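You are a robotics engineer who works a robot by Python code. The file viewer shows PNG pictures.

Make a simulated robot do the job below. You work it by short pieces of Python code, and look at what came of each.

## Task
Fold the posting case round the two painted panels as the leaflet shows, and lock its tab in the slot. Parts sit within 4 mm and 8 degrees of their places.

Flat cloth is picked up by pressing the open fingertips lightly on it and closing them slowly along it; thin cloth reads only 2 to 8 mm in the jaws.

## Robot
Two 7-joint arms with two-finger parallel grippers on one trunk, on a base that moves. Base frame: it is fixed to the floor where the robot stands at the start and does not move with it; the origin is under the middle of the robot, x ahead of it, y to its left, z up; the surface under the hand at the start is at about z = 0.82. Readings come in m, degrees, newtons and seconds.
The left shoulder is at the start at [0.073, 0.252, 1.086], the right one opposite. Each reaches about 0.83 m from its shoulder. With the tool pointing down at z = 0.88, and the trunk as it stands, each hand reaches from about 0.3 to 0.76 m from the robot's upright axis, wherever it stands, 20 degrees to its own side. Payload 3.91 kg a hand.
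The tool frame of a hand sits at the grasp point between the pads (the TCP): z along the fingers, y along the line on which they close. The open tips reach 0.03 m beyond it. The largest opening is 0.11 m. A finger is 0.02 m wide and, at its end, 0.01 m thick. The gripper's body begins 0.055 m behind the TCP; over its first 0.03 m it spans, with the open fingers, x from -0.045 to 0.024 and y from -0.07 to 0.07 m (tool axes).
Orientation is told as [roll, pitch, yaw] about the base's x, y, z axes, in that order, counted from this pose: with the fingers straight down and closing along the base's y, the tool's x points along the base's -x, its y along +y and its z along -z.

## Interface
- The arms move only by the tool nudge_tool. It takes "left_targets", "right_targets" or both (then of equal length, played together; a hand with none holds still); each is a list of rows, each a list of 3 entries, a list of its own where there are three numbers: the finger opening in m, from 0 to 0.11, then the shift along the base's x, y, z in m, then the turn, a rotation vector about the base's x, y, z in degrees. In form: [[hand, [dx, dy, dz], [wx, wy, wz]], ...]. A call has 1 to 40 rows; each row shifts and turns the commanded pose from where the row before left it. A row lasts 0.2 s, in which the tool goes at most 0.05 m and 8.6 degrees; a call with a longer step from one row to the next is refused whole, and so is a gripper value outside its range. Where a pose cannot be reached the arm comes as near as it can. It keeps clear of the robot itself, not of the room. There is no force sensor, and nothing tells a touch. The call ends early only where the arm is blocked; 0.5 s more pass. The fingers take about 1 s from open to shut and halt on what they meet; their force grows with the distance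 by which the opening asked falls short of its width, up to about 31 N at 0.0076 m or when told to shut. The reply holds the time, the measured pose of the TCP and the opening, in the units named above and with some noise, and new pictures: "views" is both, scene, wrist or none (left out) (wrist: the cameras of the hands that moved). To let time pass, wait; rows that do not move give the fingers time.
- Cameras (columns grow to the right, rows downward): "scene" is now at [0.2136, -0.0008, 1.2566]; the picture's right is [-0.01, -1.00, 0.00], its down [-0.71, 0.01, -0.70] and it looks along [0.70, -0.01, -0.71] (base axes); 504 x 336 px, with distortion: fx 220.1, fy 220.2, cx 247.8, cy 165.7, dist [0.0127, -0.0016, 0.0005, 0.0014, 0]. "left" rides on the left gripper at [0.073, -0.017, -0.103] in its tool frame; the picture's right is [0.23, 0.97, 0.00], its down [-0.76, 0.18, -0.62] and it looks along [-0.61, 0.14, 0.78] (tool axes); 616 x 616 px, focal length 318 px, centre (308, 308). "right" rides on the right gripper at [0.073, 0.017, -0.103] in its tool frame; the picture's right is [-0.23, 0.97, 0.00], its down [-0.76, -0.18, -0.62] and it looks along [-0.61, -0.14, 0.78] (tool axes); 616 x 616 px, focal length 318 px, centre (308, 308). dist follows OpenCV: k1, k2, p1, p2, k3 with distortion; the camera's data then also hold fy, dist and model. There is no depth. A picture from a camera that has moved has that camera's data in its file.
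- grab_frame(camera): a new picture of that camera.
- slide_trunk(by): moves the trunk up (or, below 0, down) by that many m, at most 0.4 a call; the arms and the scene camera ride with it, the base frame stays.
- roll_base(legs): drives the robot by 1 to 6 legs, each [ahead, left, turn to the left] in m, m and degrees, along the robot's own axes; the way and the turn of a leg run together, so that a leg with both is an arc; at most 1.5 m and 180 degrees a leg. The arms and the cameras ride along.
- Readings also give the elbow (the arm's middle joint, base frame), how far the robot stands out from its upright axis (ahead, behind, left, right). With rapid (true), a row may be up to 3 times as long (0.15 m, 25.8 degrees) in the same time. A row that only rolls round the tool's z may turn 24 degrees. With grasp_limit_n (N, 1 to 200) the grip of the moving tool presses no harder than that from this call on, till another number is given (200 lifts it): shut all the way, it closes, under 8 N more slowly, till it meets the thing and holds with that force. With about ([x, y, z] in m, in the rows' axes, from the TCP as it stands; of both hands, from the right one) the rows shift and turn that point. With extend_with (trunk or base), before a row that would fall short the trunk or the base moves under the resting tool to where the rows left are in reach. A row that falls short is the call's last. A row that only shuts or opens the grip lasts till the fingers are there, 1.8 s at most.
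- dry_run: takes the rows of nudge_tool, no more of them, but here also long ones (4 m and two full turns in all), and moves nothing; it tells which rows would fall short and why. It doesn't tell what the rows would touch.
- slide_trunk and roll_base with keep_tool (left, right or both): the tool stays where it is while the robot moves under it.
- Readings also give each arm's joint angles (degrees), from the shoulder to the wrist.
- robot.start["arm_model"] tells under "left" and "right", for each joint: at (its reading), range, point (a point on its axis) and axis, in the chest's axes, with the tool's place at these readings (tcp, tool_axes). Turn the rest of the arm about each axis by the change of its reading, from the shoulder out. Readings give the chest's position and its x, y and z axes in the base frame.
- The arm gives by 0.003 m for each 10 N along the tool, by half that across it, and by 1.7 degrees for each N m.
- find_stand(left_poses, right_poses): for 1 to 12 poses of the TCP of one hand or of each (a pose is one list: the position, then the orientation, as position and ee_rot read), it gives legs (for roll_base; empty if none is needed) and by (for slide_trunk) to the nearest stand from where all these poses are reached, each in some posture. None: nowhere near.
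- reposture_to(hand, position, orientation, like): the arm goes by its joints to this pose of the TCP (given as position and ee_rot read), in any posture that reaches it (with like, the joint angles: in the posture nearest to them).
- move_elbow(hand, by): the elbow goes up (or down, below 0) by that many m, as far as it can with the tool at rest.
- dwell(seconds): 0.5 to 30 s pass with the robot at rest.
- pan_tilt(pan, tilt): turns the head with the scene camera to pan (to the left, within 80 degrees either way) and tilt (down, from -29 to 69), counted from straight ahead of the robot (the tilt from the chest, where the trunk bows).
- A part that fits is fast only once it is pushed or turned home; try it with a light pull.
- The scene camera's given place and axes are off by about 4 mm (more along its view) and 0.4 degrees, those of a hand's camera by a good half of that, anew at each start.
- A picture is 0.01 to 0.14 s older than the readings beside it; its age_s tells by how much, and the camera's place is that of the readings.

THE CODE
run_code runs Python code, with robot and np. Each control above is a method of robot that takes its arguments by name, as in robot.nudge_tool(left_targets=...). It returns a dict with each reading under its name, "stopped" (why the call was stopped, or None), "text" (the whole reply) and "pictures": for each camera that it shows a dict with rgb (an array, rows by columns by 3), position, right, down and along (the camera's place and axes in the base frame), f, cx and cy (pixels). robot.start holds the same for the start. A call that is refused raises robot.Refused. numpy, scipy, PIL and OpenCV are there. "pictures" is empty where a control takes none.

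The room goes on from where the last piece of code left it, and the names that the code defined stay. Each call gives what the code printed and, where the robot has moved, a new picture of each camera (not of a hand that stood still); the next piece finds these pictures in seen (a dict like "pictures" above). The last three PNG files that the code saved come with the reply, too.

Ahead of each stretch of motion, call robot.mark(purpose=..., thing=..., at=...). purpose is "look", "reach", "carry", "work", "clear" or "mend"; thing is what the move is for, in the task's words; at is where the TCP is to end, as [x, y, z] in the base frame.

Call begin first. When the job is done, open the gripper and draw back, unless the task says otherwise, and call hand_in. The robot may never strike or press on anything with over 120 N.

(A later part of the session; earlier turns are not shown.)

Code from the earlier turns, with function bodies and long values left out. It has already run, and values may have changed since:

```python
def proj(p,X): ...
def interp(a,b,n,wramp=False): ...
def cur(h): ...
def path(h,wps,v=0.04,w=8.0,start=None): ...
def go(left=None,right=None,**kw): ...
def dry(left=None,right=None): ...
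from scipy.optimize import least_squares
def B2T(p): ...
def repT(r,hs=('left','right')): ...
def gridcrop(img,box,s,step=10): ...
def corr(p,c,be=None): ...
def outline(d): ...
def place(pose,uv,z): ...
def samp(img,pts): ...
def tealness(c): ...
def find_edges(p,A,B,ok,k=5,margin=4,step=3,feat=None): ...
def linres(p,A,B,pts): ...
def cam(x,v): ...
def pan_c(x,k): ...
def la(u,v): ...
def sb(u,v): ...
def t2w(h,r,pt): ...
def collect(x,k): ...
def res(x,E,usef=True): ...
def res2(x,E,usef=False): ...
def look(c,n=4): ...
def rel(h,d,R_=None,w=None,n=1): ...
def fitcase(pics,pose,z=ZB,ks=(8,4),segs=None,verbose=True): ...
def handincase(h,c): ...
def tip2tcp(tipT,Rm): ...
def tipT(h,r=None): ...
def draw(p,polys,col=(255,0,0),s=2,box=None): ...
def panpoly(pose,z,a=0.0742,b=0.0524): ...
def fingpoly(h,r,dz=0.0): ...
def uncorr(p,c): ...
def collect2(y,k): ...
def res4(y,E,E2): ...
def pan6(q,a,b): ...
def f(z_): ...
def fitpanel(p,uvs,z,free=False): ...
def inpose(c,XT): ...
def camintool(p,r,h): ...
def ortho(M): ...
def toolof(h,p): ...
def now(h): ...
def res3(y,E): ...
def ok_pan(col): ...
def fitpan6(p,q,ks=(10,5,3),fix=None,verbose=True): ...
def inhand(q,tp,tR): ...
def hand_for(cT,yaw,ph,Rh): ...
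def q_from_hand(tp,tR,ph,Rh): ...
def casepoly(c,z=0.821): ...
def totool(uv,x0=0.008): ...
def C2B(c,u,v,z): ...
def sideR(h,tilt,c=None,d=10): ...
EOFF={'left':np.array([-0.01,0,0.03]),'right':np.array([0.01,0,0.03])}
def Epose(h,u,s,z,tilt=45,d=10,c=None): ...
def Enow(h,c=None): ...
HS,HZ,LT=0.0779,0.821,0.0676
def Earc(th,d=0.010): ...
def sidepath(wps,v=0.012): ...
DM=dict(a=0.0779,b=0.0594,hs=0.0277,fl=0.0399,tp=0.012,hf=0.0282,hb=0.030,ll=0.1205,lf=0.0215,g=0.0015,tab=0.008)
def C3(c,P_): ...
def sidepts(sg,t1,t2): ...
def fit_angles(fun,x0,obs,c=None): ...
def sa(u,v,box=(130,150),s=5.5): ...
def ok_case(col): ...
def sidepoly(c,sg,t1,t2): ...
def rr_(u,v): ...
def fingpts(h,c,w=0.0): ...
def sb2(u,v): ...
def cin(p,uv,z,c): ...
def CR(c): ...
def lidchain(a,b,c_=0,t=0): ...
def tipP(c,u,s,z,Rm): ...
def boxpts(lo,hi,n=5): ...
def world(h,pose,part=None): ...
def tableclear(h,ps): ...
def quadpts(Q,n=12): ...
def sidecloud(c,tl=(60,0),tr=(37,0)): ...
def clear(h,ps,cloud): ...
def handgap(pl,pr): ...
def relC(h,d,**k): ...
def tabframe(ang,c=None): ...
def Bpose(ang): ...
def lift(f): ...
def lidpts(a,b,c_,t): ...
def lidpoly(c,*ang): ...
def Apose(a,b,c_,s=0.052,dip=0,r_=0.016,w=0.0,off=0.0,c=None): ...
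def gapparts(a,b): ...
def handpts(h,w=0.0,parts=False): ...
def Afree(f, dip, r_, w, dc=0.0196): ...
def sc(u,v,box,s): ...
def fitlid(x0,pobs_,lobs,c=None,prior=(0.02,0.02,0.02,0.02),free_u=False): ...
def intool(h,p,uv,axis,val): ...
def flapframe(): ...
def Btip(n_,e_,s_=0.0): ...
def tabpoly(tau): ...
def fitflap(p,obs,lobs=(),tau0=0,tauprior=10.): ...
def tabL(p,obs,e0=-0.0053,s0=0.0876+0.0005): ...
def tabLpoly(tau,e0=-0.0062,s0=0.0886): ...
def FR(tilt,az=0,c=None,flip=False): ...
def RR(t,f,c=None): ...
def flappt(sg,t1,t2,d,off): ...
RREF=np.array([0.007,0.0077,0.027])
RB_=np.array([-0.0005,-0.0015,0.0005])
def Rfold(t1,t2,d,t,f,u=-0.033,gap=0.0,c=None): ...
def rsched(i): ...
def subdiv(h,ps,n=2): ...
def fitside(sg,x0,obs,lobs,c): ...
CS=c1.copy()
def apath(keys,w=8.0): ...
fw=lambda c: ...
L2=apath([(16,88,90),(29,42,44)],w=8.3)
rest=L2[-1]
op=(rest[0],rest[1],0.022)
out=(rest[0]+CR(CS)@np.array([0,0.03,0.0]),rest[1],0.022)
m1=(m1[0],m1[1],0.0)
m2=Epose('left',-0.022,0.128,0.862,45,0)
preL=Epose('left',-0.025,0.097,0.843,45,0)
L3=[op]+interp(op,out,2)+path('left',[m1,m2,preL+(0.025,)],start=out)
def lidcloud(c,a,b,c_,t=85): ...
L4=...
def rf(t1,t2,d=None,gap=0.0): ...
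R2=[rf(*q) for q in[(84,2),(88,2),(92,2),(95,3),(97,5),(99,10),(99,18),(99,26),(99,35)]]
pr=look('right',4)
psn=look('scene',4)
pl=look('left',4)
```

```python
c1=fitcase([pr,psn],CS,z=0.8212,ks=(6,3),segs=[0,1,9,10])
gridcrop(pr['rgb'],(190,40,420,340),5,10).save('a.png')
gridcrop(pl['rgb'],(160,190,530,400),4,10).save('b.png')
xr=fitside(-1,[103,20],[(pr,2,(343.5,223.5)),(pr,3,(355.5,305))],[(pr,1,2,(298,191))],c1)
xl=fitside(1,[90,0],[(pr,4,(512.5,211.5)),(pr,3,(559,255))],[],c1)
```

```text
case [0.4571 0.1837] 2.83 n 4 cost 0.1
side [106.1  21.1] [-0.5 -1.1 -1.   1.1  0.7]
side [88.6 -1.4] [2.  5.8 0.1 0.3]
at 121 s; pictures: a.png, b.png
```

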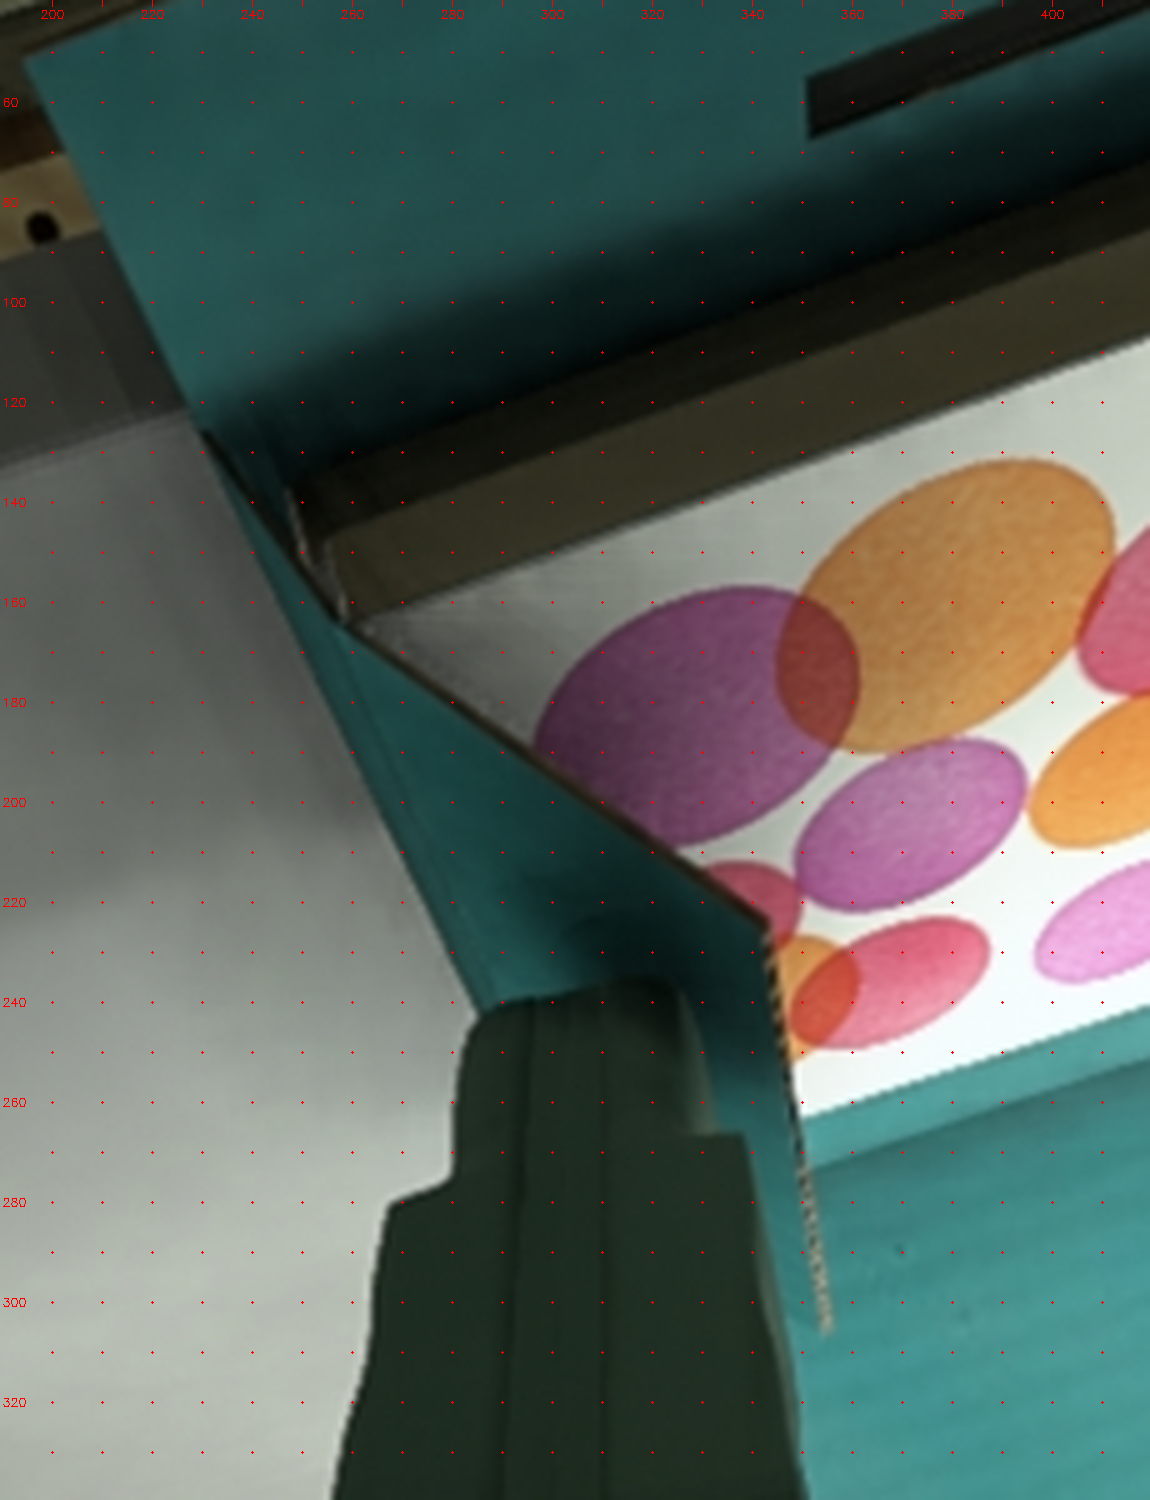

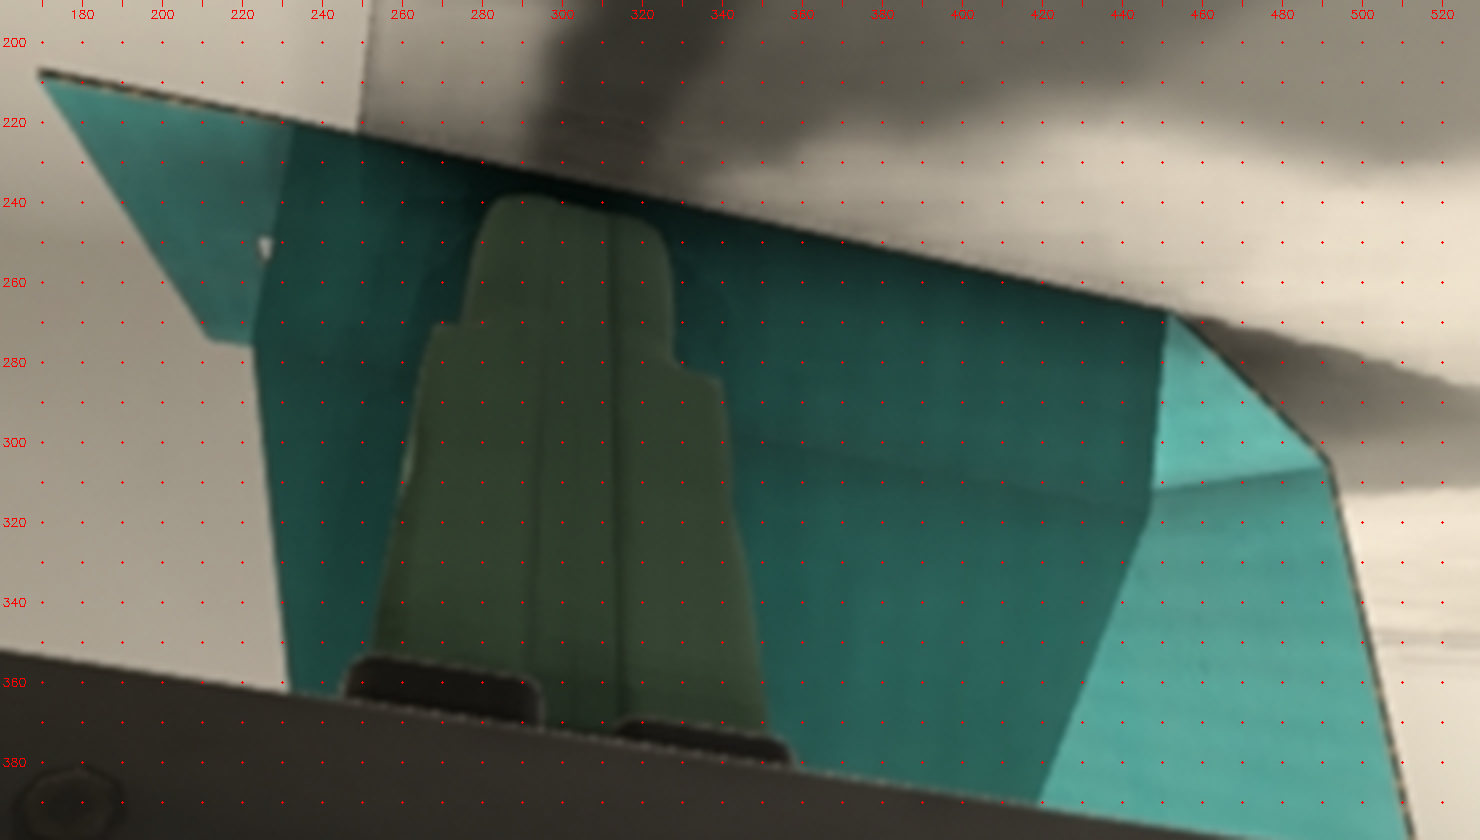

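```python
def bigfit(obs,x0,free,c0,off=True,prior={}):
    # obs: (pic, kind, index, uv); x0: dict of angles/dims
    names=list(free);pics=[]
    for o in obs:
        if not any(o[0] is q for q in pics): pics.append(o[0])
    keep=dict(DM)
    def model(x):
        c=np.array([c0[0]+x[0]/1000,c0[1]+x[1]/1000,c0[2]+np.radians(x[2])]);v=dict(x0)
        for k,n in enumerate(names): v[n]=x[3+k]
        for n in v:
            if n in DM: DM[n]=v[n]/1000
        a,b,hf=DM['a'],DM['b'],DM['hf'];tf=np.radians(v.get('f',0))
        F=lambda r_,s_:(-b-r_*np.cos(tf),s_,HZ+r_*np.sin(tf))
        M={'L':sidepts(1,v['l1'],v['l2']),'R':sidepts(-1,v['r1'],v['r2']),'D':lidpts(v['d1'],v['d2'],v['d3'],v['d4']),
           'F':np.array([F(hf,a),F(hf,-a),F(0,a),F(0,-a),F(v.get('s1',7.6)/1000,.0233),F(v.get('s1',7.6)/1000,-.0233),F(v.get('s0',3.3)/1000,.0233),F(v.get('s0',3.3)/1000,-.0233)])}
        pu,pv,py=v.get('pu',0)/1000,v.get('ps',0)/1000,np.radians(v.get('py',0));pa,pb=v.get('pa',74.3)/1000,v.get('pb',52.4)/1000
        M['P']=np.array([(pu+x_*np.cos(py)-y_*np.sin(py),pv+x_*np.sin(py)+y_*np.cos(py),v.get('pz',845.5)/1000) for x_,y_ in[(-pb,pa),(-pb,-pa),(pb,-pa),(pb,pa)]])
        return c,v,M
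    def f(x):
        c,v,M=model(x);o=[];O=x[3+len(names):].reshape(-1,3)/1000
        for p,kind,i,uv in obs:
            k=[j for j,q in enumerate(pics) if q is p][0]
            if isinstance(i,tuple):
                A,B=C3(c,M[kind][list(i)])+O[k];m=proj(p,[A,A*0.5+B*0.5]);t=m[1]-m[0];t/=np.linalg.norm(t);o.append([(np.array(uv)-m[0])@np.array([-t[1],t[0]])])
            else: o.append(proj(p,C3(c,M[kind][i])+O[k])[0]-uv)
        o.append(O.ravel()*1000*(0.6 if off else 100));o.append([(v[n]-x0[n])*prior.get(n,0.01) for n in names]);o.append(x[:3]*0.02)
        return np.concatenate(o)
    s=least_squares(f,np.r_[0,0,0,[x0[n] for n in names],np.zeros(3*len(pics))])
    c,v,M=model(s.x);DM.update(keep)
    print('case',c[:2].round(4),np.degrees(c[2]).round(2),{n:round(v[n],1) for n in names});print('off',s.x[3+len(names):].round(1));print('res',s.fun[:len(s.fun)-3*len(pics)-len(names)-3].round(1))
    return c,v
ST=dict(l1=90,l2=0,r1=104,r2=22,d1=29,d2=42,d3=44,d4=85,f=0,hs=27.7,fl=39.9,hb=29,pu=-3,ps=2,py=0,pz=845.5,s0=3.3,s1=7.6,g=1.5)
obs=[(pl,'F',0,(169.5,207.5)),(pl,'L',0,(233,220.5)),(pl,'L',5,(452,267.5)),(pl,'L',1,(223,276)),(pl,'L',4,(447,318)),(pl,'D',1,(492,305)),(pl,'F',1,(211,274)),(pl,'L',(4,3),(419,390)),
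 (pr,'F',1,(194.5,51)),(pr,'R',0,(230.5,126)),(pr,'R',1,(256.5,163.5)),(pr,'R',2,(343.5,224)),(pr,'R',3,(355.5,305)),(pr,'L',4,(512.5,211.5)),(pr,'L',3,(559,255)),(pr,'F',5,(351,55)),(pr,'F',7,(351.5,67)),(pr,'F',4,(470.5,10)),(pr,'F',6,(467.5,23)),(pr,'D',1,(494.5,227.5)),
 (pr,'P',(1,0),(300,150.5)),(pr,'P',(1,0),(600,42)),(pr,'P',(2,3),(350,263)),(pr,'P',(2,3),(490,217.5)),(pr,'P',1,(258.5,165.5))]
c1,v=bigfit(obs,ST,['l1','l2','r1','r2','d1','hs','fl','hb','pu','ps','py','pz','s0','s1','g'],CS)
```

```text
case [0.4579 0.1854] 3.29 {'l1': np.float64(90.7), 'l2': np.float64(-3.4), 'r1': np.float64(104.0), 'r2': np.float64(23.8), 'd1': np.float64(32.8), 'hs': np.float64(26.1), 'fl': np.float64(40.9), 'hb': np.float64(28.8), 'pu': np.float64(-2.9), 'ps': np.float64(2.6), 'py': np.float64(-0.6), 'pz': np.float64(846.2), 's0': np.float64(3.2), 's1': np.float64(7.5), 'g': np.float64(1.8)}
off [-0.2  0.6 -0.2  0.2 -0.6  0.1]
res [-0.9 -0.5  0.7  0.7 -0.1  1.4  0.2 -1.8 -0.8 -0.7  0.6  1.4  1.  -0.2 -0.2  0.4 -0.6  0.5  0.2 -0.3 -0.3 -0.  -0.2  0.2  0.5  1.5  4.2  0.  -0.2  0.2  0.6
  0.4  0.1 -0.9 -0.7 -1.  -0.3 -0.4 -2.2  0.  -0.1 -0.4  0.3 -0.  -0. ]
at 121 s; pictures: none, as the robot has not moved
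```

```python
CS=c1.copy();yc=np.degrees(CS[2]);DM['hs']=0.0264;DM['fl']=0.0412;DM['hb']=0.0288
def refin(h='right'):
    p,Rm,_=cur(h);return inpose(CS,B2T(p+RB_+Rm@RREF))
def dgap(X,sg,t1,t2):
    s0,z0=flappt(sg,t1,t2,0,0);a2=np.radians(t1+t2);e=np.array([sg*np.cos(a2),np.sin(a2)]);n_=np.array([sg*np.sin(a2),-np.cos(a2)]);d=np.array([X[1]-s0,X[2]-z0])
    return d@e*1000,d@n_*1000
print(refin()*1000,dgap(refin(),-1,104,23.8))
def rf(t1,t2,d,gap=0.0):
    k=np.clip((t1+t2-128)/(180-128),0,1)
    return Rfold(t1,t2,d,8.4-14*k,30.5+14.5*k,gap=gap)
R3=[rf(104,34,0.0295,-0.0008),rf(103,45,0.029,-0.0008),rf(101,56,0.0285,-0.0006),rf(99,67,0.028,-0.0005),rf(95,79,0.0275,0),rf(91,89,0.0275,0.0005)]
L5=[cur('left')]*5+[Epose('left',-0.025,0.0772,0.843,45,0),Epose('left',-0.025,0.0758,0.843,45,0)]
print(handgap(L5,R3))
r=go(left=L5,right=R3)
pr=look('right',4);psn=look('scene',4);pl=look('left',4)
draw(pr,fw(CS)+sidepoly(CS,-1,91,89)+sidepoly(CS,1,96,-3),s=3,box=(150,0,616,400)).save('a.png')
draw(psn,fw(CS)+sidepoly(CS,1,96,-3)+sidepoly(CS,-1,91,89),s=7,box=(160,150,330,260)).save('b.png')
```

```text
[-32.0958 -55.0004 873.4306] (np.float64(31.308705492128407), np.float64(3.3872204930567413))
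[120. 114. 110. 107. 105. 103. 102.]
left p [0.4977 0.138  0.8572] err mm [ 1.8 -0.1  0.1] rot [0.2, -45.2, -105.1] err [-0.2 -0.1  0.3] w 0.0 q [77.2, 55.3, -58.2, 127.8, 86.7, -57.9, -26.8] elb [0.4627, 0.563, 0.9531]
right p [ 0.4332 -0.0104  0.877 ] err mm [-0.4 -1.5  1.2] rot [-7.6, -45.0, -9.9] err [ 0.2 -0.3 -0.1] w 0.0001 q [124.4, 12.6, -109.5, 137.5, -136.9, 103.8, -59.1] elb [0.369, -0.2535, 1.0999]
t 123.0 stopped None chest [0.1307, 0.1385, 1.0968]
at 123 s; pictures: scene, right, a.png, b.png
```

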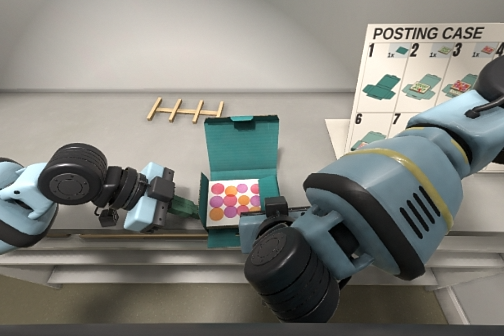

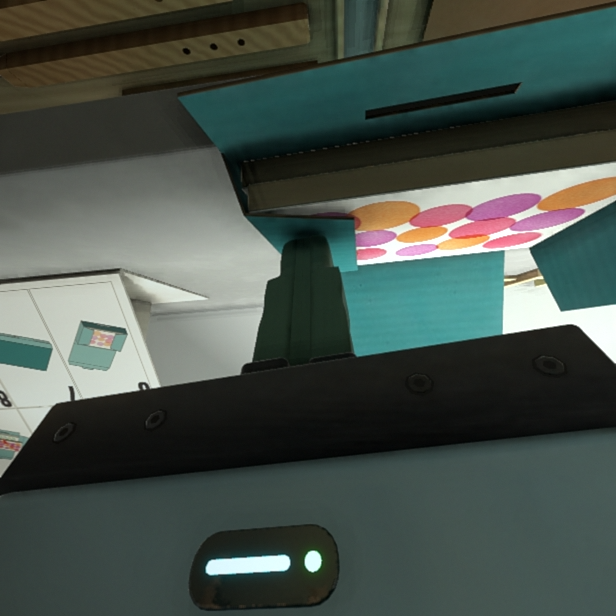

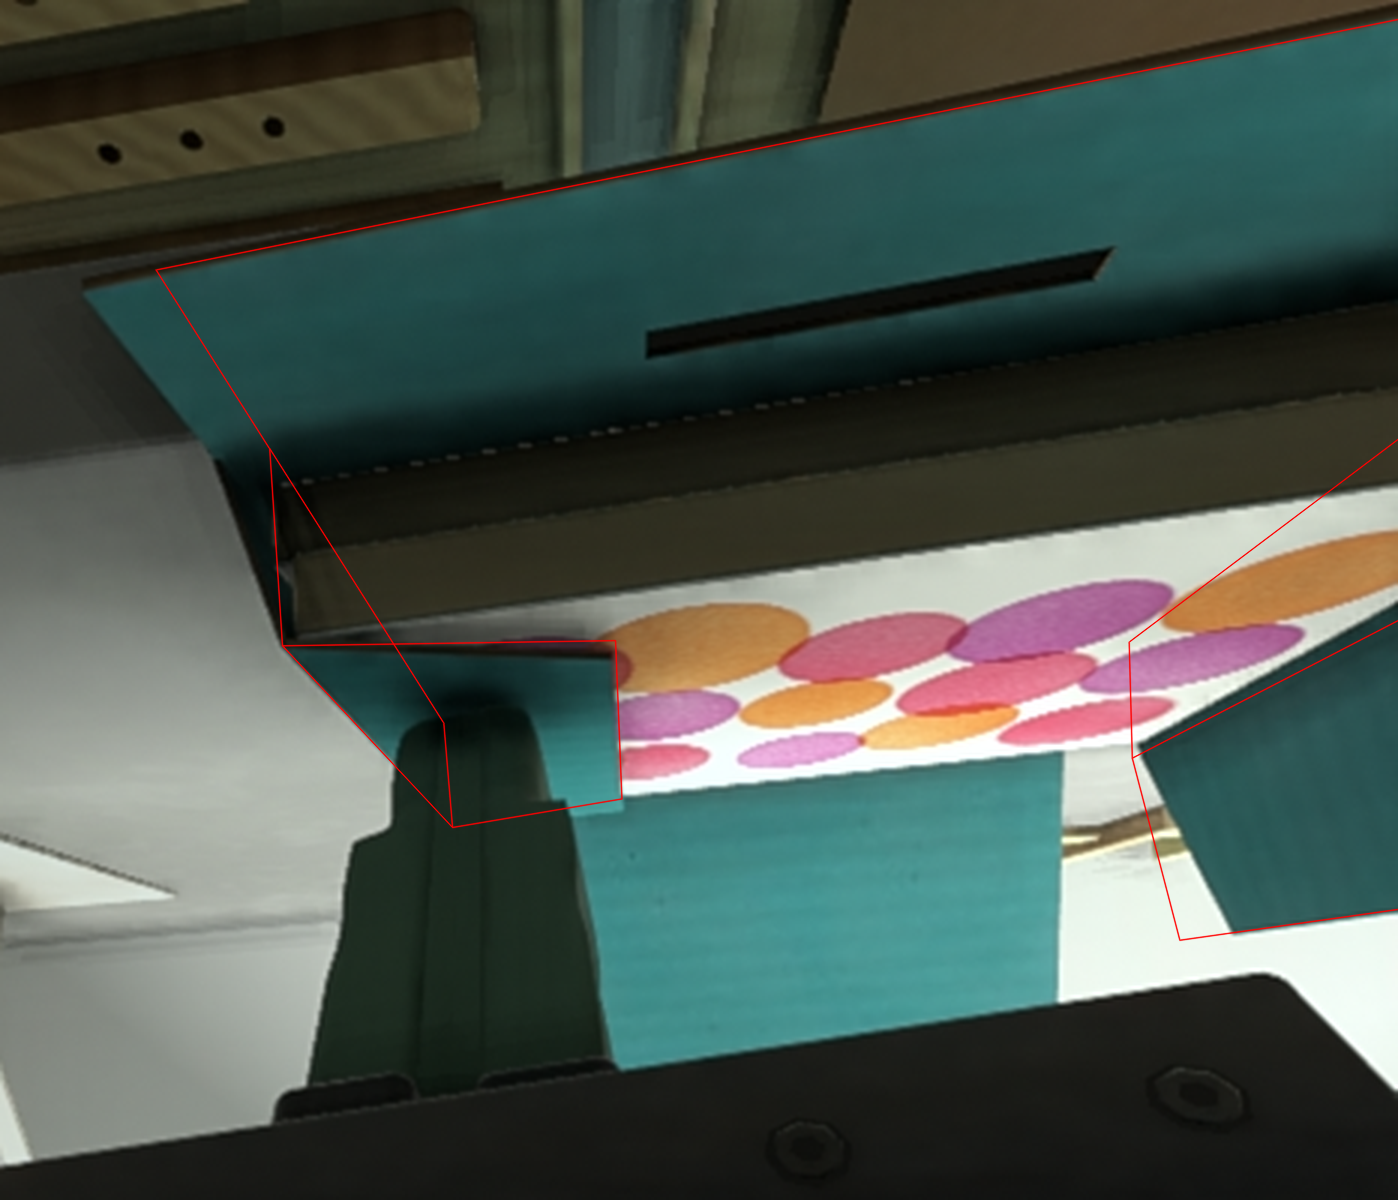

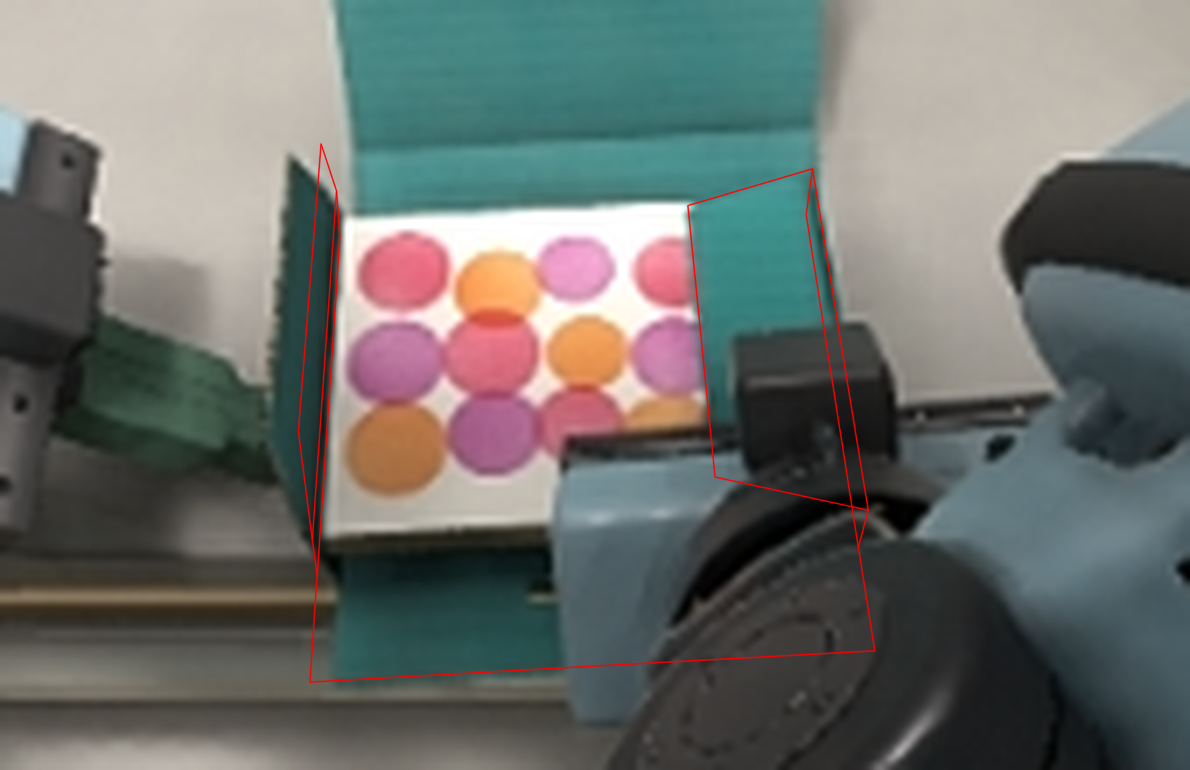

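```python
gridcrop(pl['rgb'],(160,190,530,400),4,10).save('b.png')
gridcrop(pr['rgb'],(160,60,616,330),3.5,10).save('a.png')
```

```text
at 123 s; pictures: b.png, a.png
```

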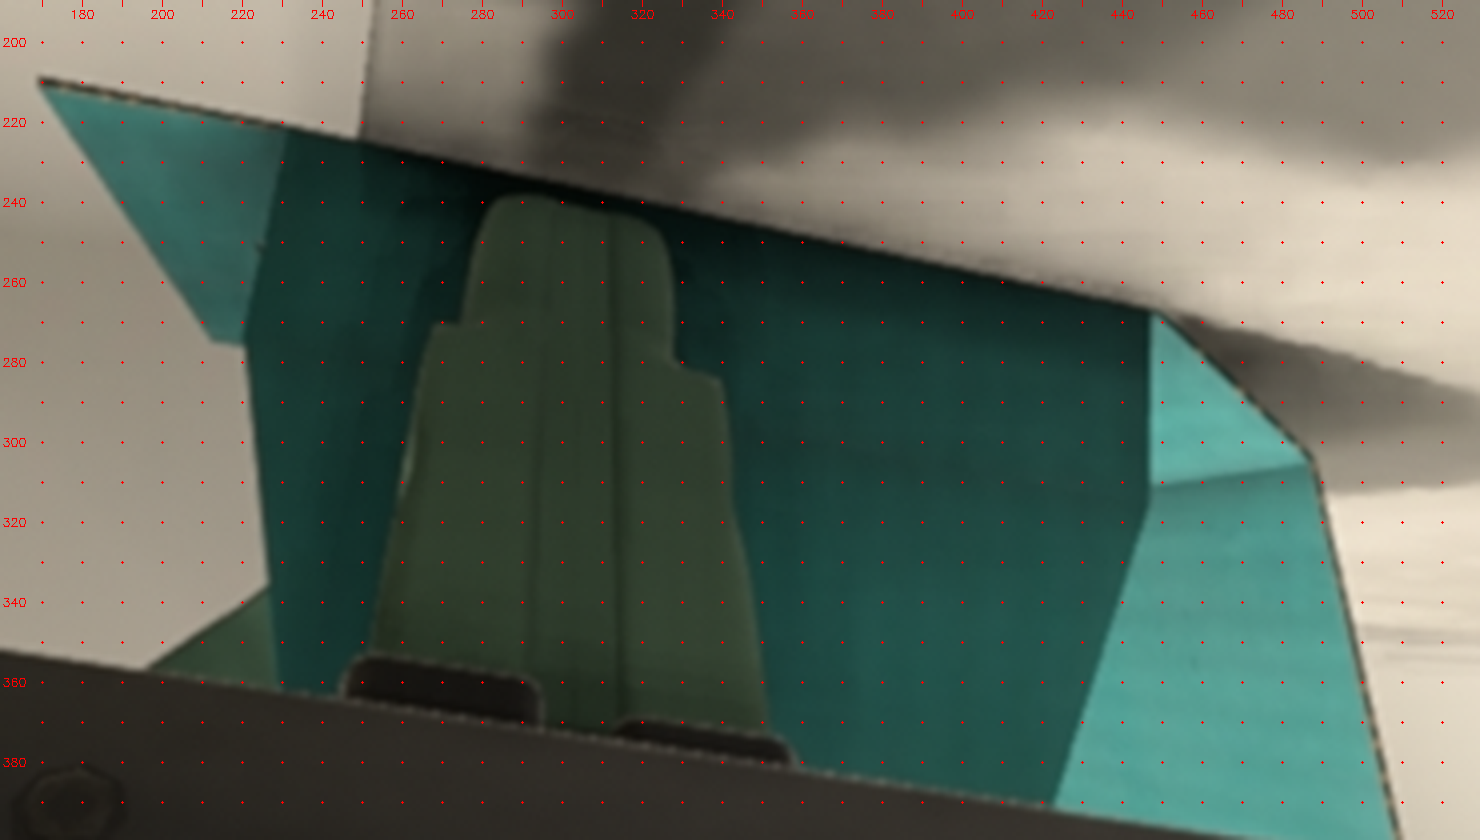

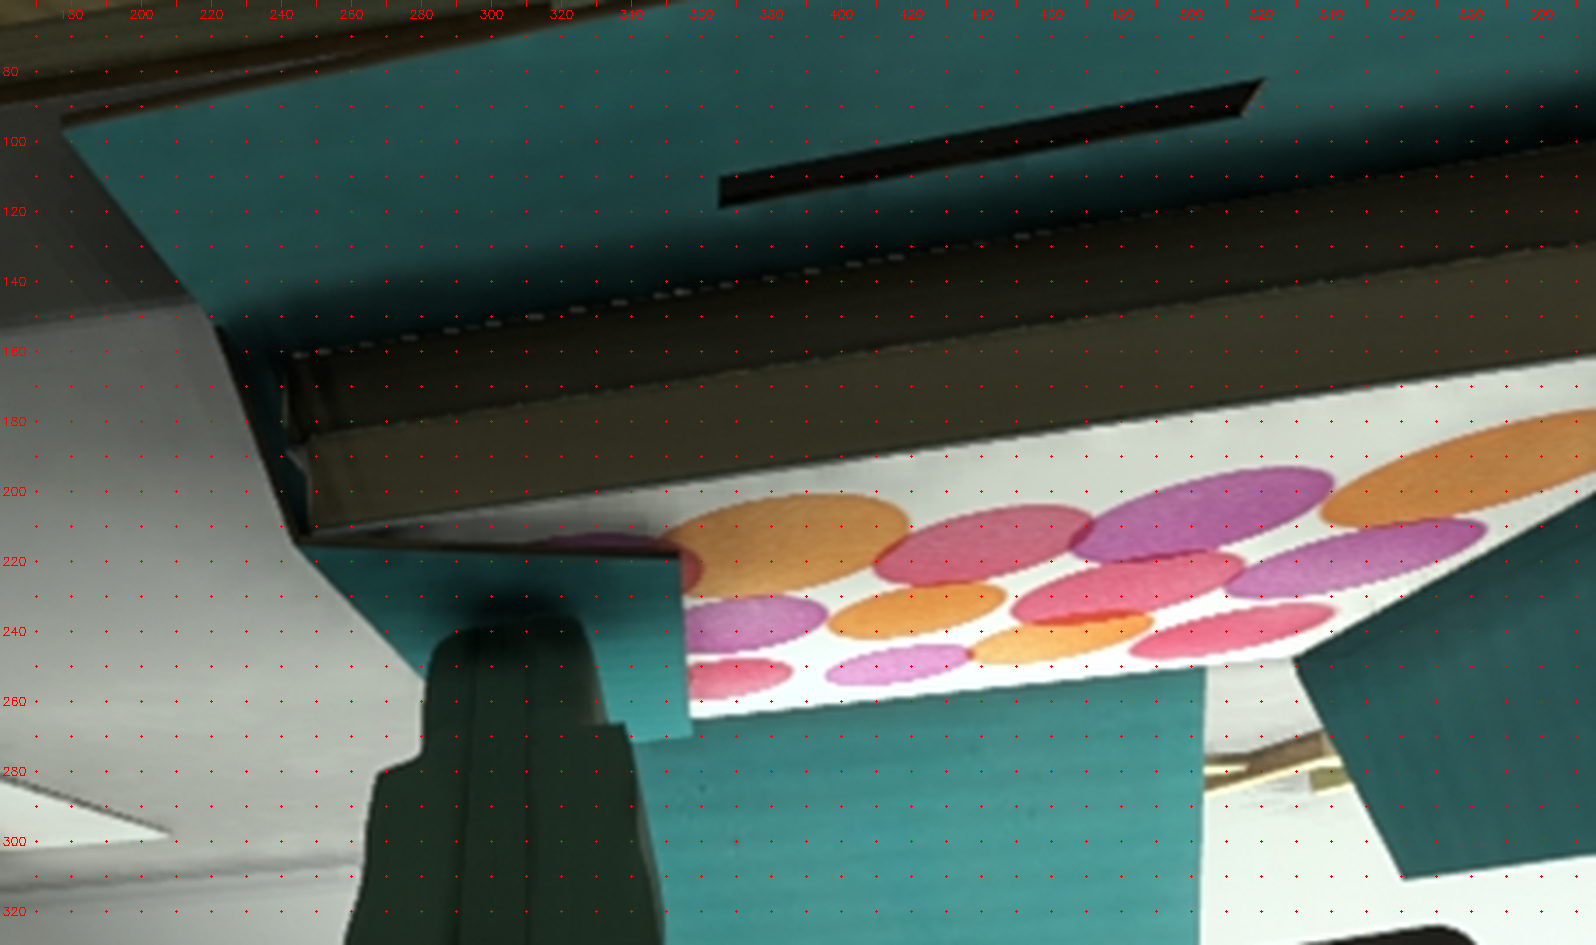

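```python
ST.update(hs=26.4,fl=41.2,hb=28.8,r2=72,l1=84,pz=845.9,d1=31)
obs=[(pl,'F',0,(169.5,209.5)),(pl,'L',0,(231.5,221.5)),(pl,'L',5,(447.5,267.5)),(pl,'L',1,(221,276)),(pl,'L',4,(447,316)),(pl,'D',1,(488,305)),(pl,'F',1,(212.5,274.5)),(pl,'L',(4,3),(423,391)),
 (pr,'F',1,(177.5,94.7)),(pr,'R',0,(222.5,154)),(pr,'R',1,(245,214.3)),(pr,'R',2,(354,217.8)),(pr,'R',3,(357.5,269.5)),(pr,'L',4,(529.5,248)),(pr,'L',3,(560.5,311)),(pr,'F',5,(365.3,109.5)),(pr,'F',7,(365.3,118.5)),(pr,'F',4,(521.5,81)),(pr,'F',6,(515,92)),
 (pr,'P',(1,0),(300,203.8)),(pr,'P',(1,0),(600,163.8)),(pr,'P',(2,3),(358,264.7)),(pr,'P',(2,3),(500,249.8)),(pr,'P',1,(247.8,210.5))]
c1,v=bigfit(obs,ST,['l1','l2','r1','r2','d1','hs','fl','pu','ps','py','pz'],CS,prior=dict(hs=1,fl=1,pz=1))
print(inpose(c1,B2T(cur('right')[0]+RB_+cur('right')[1]@RREF))*1000)
tp,tR=now('right');print(inpose(c1,B2T(tp+tR@RREF))*1000)
tp,tR=now('left');print(inpose(c1,B2T(tp+tR@EOFF['left']))*1000)
```

```text
case [0.4568 0.1796] 3.95 {'l1': np.float64(83.3), 'l2': np.float64(-1.9), 'r1': np.float64(106.7), 'r2': np.float64(69.6), 'd1': np.float64(32.8), 'hs': np.float64(26.5), 'fl': np.float64(40.3), 'pu': np.float64(-4.7), 'ps': np.float64(4.8), 'py': np.float64(-1.0), 'pz': np.float64(845.8)}
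off [ 0.3  0.3 -1.3 -0.3 -0.3  0.8]
res [-0.6  0.   0.3  1.3  0.9  1.1 -0.4 -2.3 -0.6  0.3  0.5  0.4  1.3 -0.2 -0.6  0.6 -0.  -0.2 -1.3 -0.9 -0.9  0.2  0.3  0.6 -0.6  0.5  4.5  0.3 -0.2  0.7  0.
  0.6 -0.1 -0.8 -0.  -0.9 -0.3  0.1  0.1  0.2 -0.3  0.   0.1]
[-32.1248 -43.9004 851.646 ]
[-30.122  -45.2304 853.0999]
[-22.4583  81.5926 841.1114]
at 123 s; pictures: none, as the robot has not moved
```

```python
CS=c1.copy();CS[2]=np.radians(3.8);yc=np.degrees(CS[2]);DM['fl']=0.0407
EH=np.array([0.01,0,0.03])
def Hpose(u,s,z,t=0,f=45,w=0.0,c=None,e=EH):
    c=CS if c is None else c
    Rm=RR(t,f,c);return (C3(c,[u,s,z])[0]-Rm@e-RB_,Rm,w)
def Hnow(e=EH):
    p,Rm,_=cur('right');return inpose(CS,B2T(p+RB_+Rm@e))
h0=Hnow();print(h0*1000)
press=Hpose(h0[0],h0[1],0.8452,t=-2)
def lf(t1,t2,d,t,u=0.015,gap=0.0):
    s,z=flappt(1,t1,t2,d,0.00075+gap);return Epose('left',u,s,z,t,0)
L6=[cur('left')]*2+[lf(80,0,0.006,43,-0.012),lf(79,0,0.019,41,0.002),lf(79,0,0.032,39)]
L6+=[lf(t1,t2,0.032,39-29*(t1+t2-79)/91) for t1,t2 in[(84,3),(85,12),(85,23),(85,35),(85,47),(84,60),(83,73),(82,88)]]
R6=interp(cur('right'),press,2)
print(handgap(L6,R6),clear('left',L6,lidcloud(CS,29,42,44)),gapparts(L6[-1],press))
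_=dry(left=L6,right=R6)
```

```text
[-32.0837 -52.0602 848.175 ]
[105. 107. 106. 106. 108.  98.  88.  77.  65.  53.  43.  32.  22.] [74. 74. 67. 62. 62. 55. 48. 43. 41. 41. 41. 40. 36.] [(22, 'body', 'body'), (68, 'body', 'wrist'), (70, 'wrist', 'body')]
every row is in reach
at 123 s; pictures: scene
```

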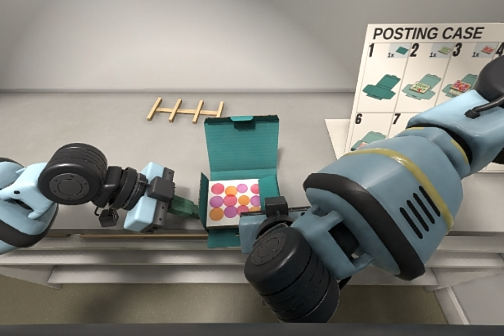

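```python
UL=0.022
L6=[cur('left')]*2+[lf(80,0,0.006,43,-0.010),lf(79,0,0.019,41,0.007),lf(79,0,0.032,39,UL)]
L6+=[lf(t1,t2,0.032,39-29*(t1+t2-79)/91,UL) for t1,t2 in[(84,3),(85,12),(85,23),(85,35),(85,47),(84,60),(83,73),(82,86)]]
robot.mark(purpose='work',thing='left side flap',at=L6[-1][0].tolist())
r=go(left=L6,right=R6)
pr=look('right',4);psn=look('scene',4);pl=look('left',4)
draw(pr,fw(CS)+sidepoly(CS,-1,106,74)+sidepoly(CS,1,82,86),s=3,box=(150,0,616,400)).save('a.png')
draw(psn,fw(CS)+sidepoly(CS,1,82,86)+sidepoly(CS,-1,106,74),s=7,box=(160,150,330,260)).save('b.png')
draw(pl,fw(CS)+sidepoly(CS,1,82,86)+sidepoly(CS,-1,106,74),s=3,box=(60,60,560,400)).save('c.png')
```

```text
left p [0.5287 0.082  0.8824] err mm [ 0.8 -2.1  0.2] rot [0.2, -10.7, -104.8] err [-0.1 -0.2 -0.1] w 0.0 q [101.4, 30.4, -70.9, 113.2, 79.2, -93.9, -7.7] elb [0.5422, 0.4166, 0.9985]
right p [ 0.4321 -0.0133  0.8765] err mm [-0.9 -2.5  3.5] rot [-3.4, -45.3, -12.3] err [-0.5 -0.2 -0. ] w 0.0001 q [126.4, 13.6, -112.3, 138.7, -138.6, 99.6, -55.8] elb [0.3627, -0.2573, 1.109]
t 126.1 stopped None chest [0.1296, 0.1373, 1.098]
at 126 s; pictures: scene, right, left, a.png, b.png, c.png
```

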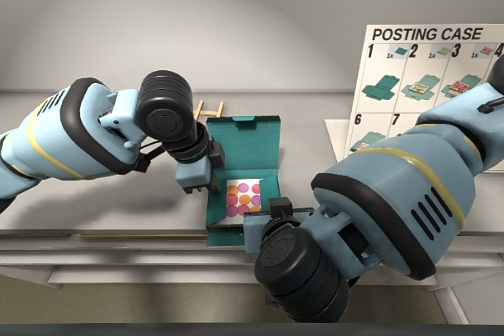

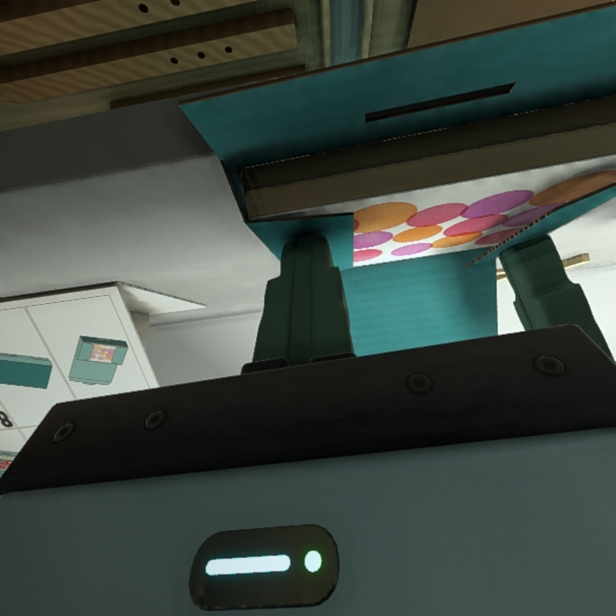

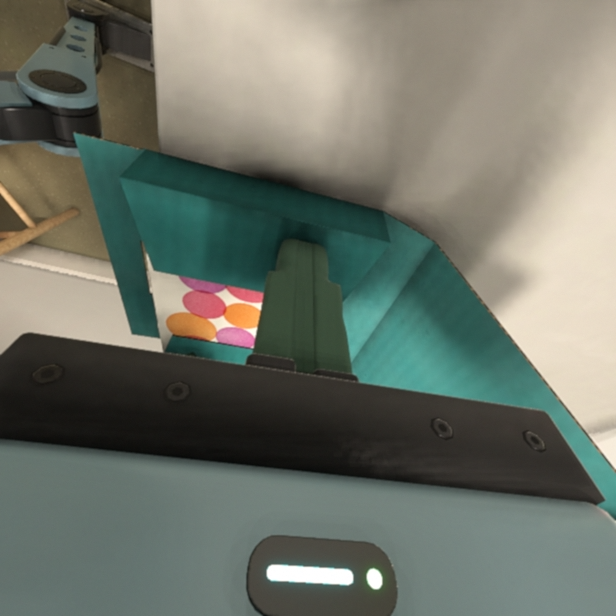

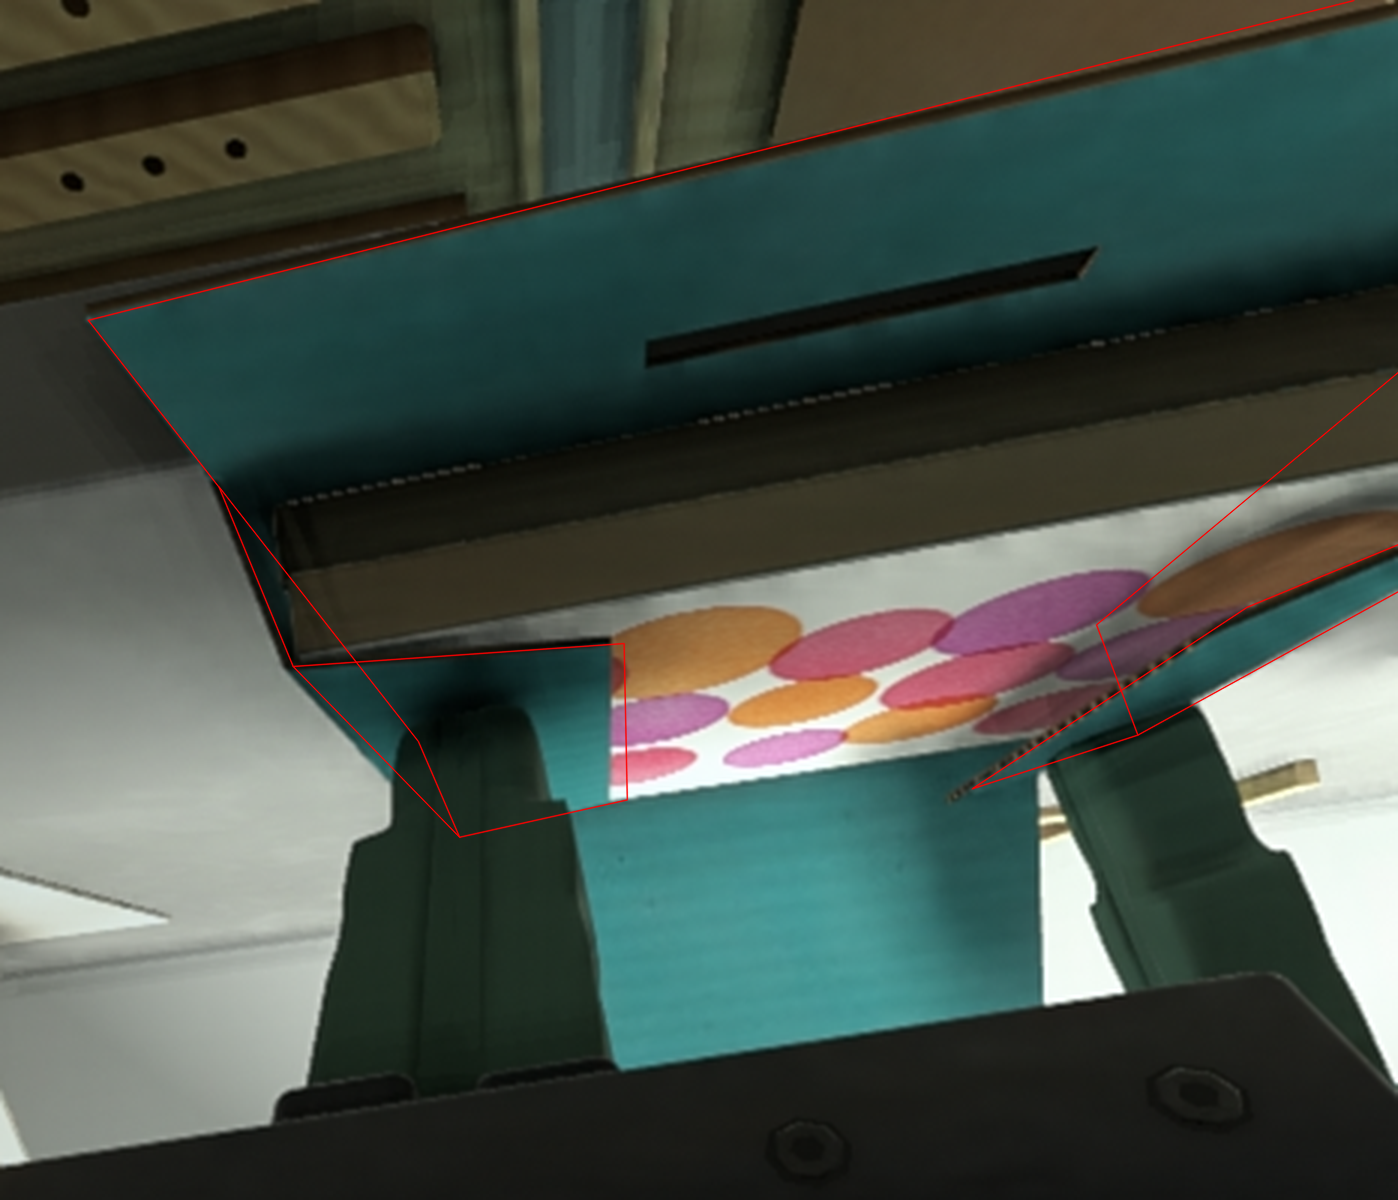

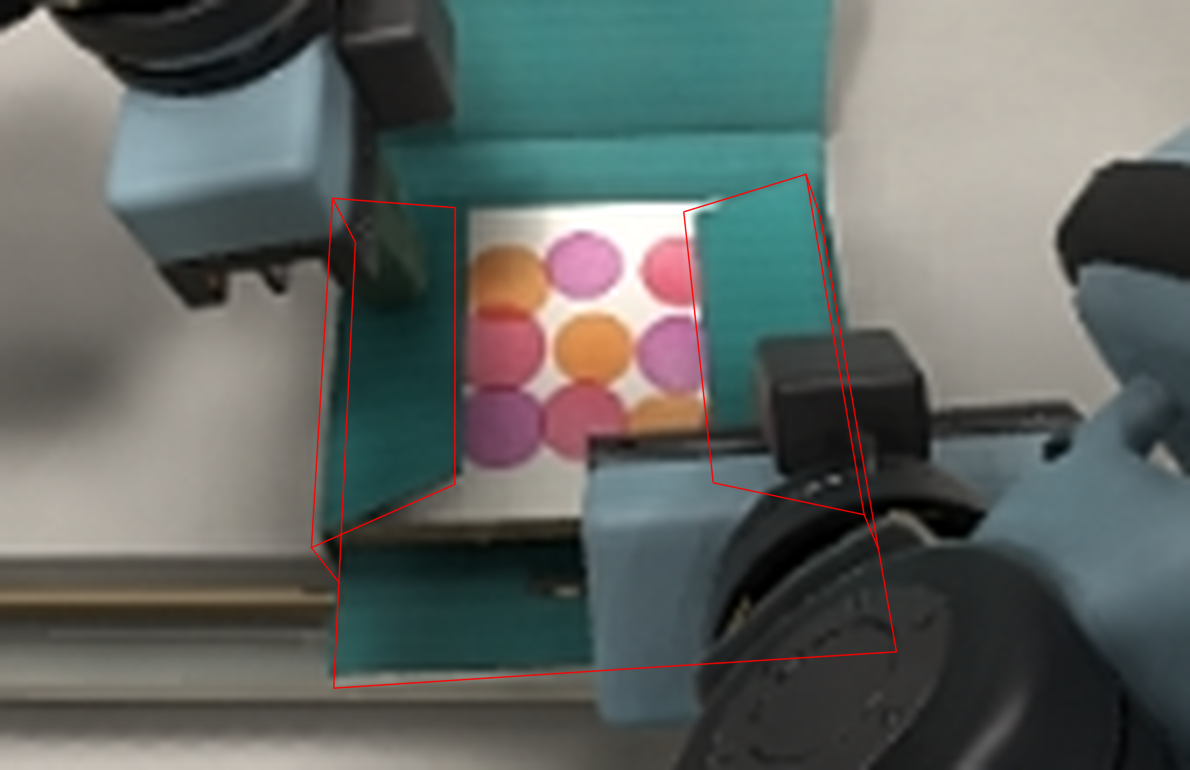

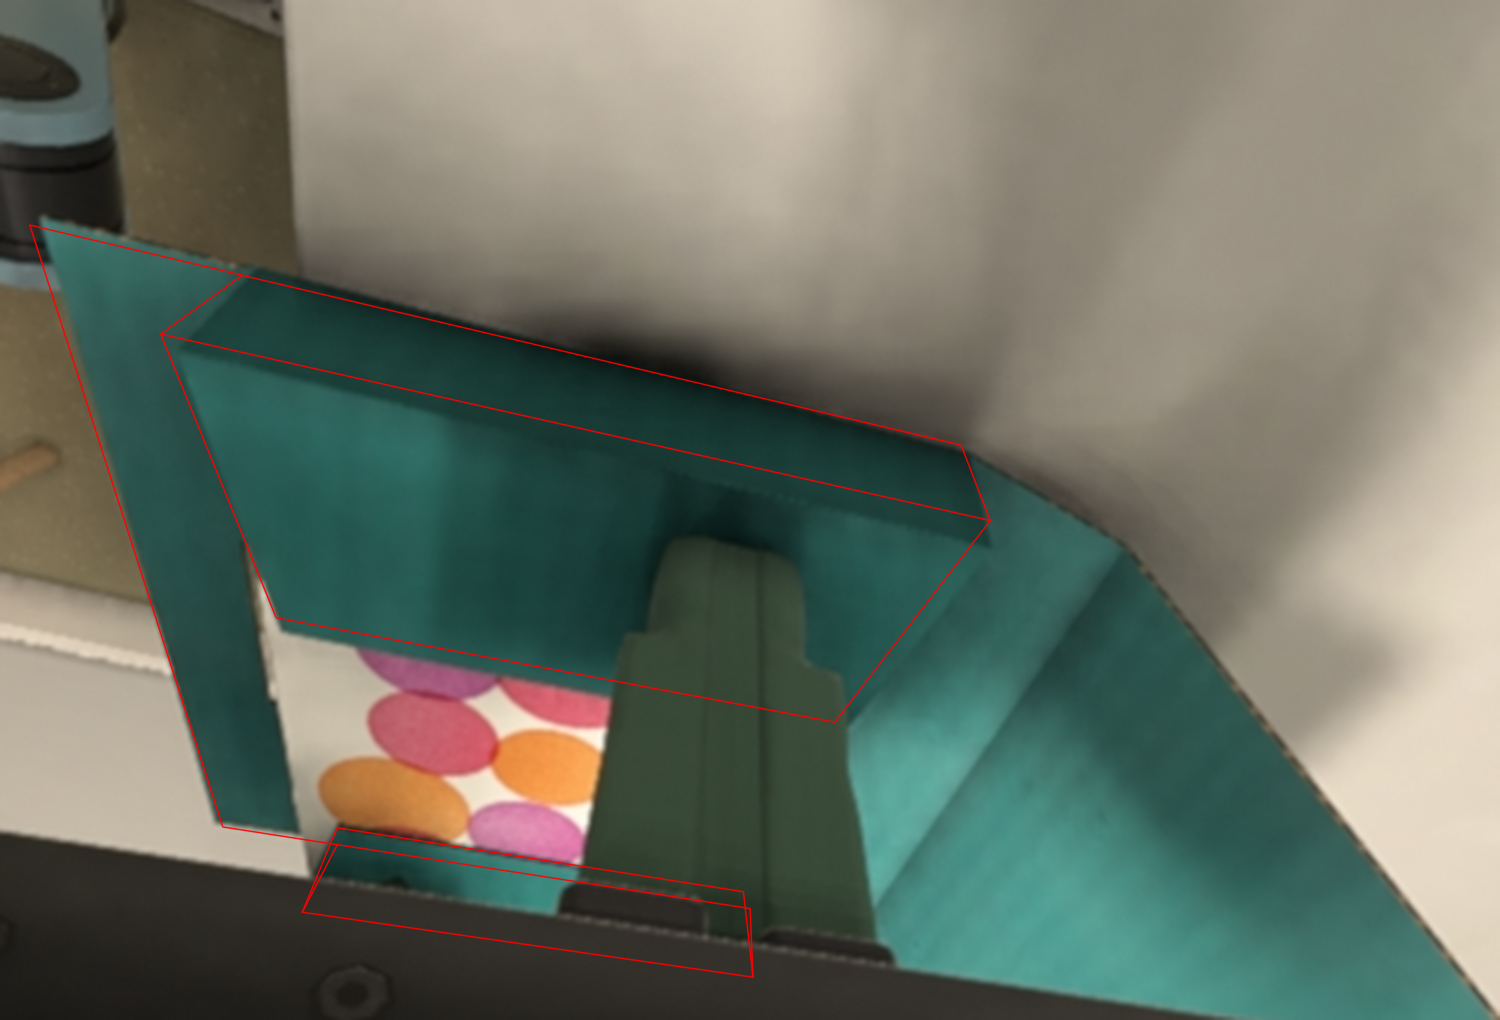

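```python
ST.update(l1=90,l2=78,r1=104,r2=76,fl=40.5,pu=-3.5,ps=3)
q3=lambda x,y,b:((x+.5)/3-.5+b[0],(y+.5)/3-.5+b[1])
bl=(60,60);br=(150,0)
obs=[(pl,k,i,q3(*uv,bl)) for k,i,uv in[('F',0,(42,217)),('L',0,(255,269)),('L',1,(181,347)),('L',2,(281,631)),('L',4,(991,546)),('D',1,(1125,547)),('F',1,(217,823)),('R',2,(337,825)),('P',(0,1),(262,590)),('P',(0,1),(312,870)),('L',(5,0),(975,454))]]
obs+=[(pr,k,i,q3(*uv,br)) for k,i,uv in[('F',1,(87,312)),('R',(0,1),(220,490)),('R',1,(291,668)),('R',2,(610,641)),('F',5,(646,338)),('F',4,(1098,243)),('L',3,(949,800)),('L',2,(1233,620)),('P',1,(296,652)),('P',(1,0),(1398,462)),('P',(2,3),(612,799)),('P',(2,3),(1000,748))]]
c1,v=bigfit(obs,ST,['l1','l2','r1','r2','d1','hs','fl','pu','ps','py','pz'],CS,prior=dict(hs=1,fl=1,pz=1))
tp,tR=now('right');print(inpose(c1,B2T(tp+tR@EH))*1000)
tp,tR=now('left');print(inpose(c1,B2T(tp+tR@EOFF['left']))*1000,inpose(c1,B2T(tp+tR@np.array([0.01,0,0.03])))*1000)
```

```text
case [0.4576 0.1789] 2.66 {'l1': np.float64(86.9), 'l2': np.float64(79.4), 'r1': np.float64(105.9), 'r2': np.float64(75.4), 'd1': np.float64(34.8), 'hs': np.float64(26.9), 'fl': np.float64(39.5), 'pu': np.float64(-1.8), 'ps': np.float64(3.4), 'py': np.float64(-0.6), 'pz': np.float64(844.6)}
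off [ 0.1  0.6 -0.1 -0.1 -0.6 -0.3]
res [ 0.1  0.1  0.3  1.  -0.9  0.7  0.4 -1.7  1.  -0.5 -0.3 -0.2  0.2 -0.3  0.2  0.4  0.3 -1.5  0.4 -0.2 -0.5 -0.8 -0.4 -0.7  0.2 -0.2  1.   0.1  0.7 -0.4  1.8
 -0.6 -1.8  1.6  0.3  1.7 -0.6  0.6  3.1]
[-29.6509 -53.8962 846.3667]
[ 20.2235  52.0406 854.4322] [ 19.8827  71.6875 850.7061]
at 126 s; pictures: none, as the robot has not moved
```

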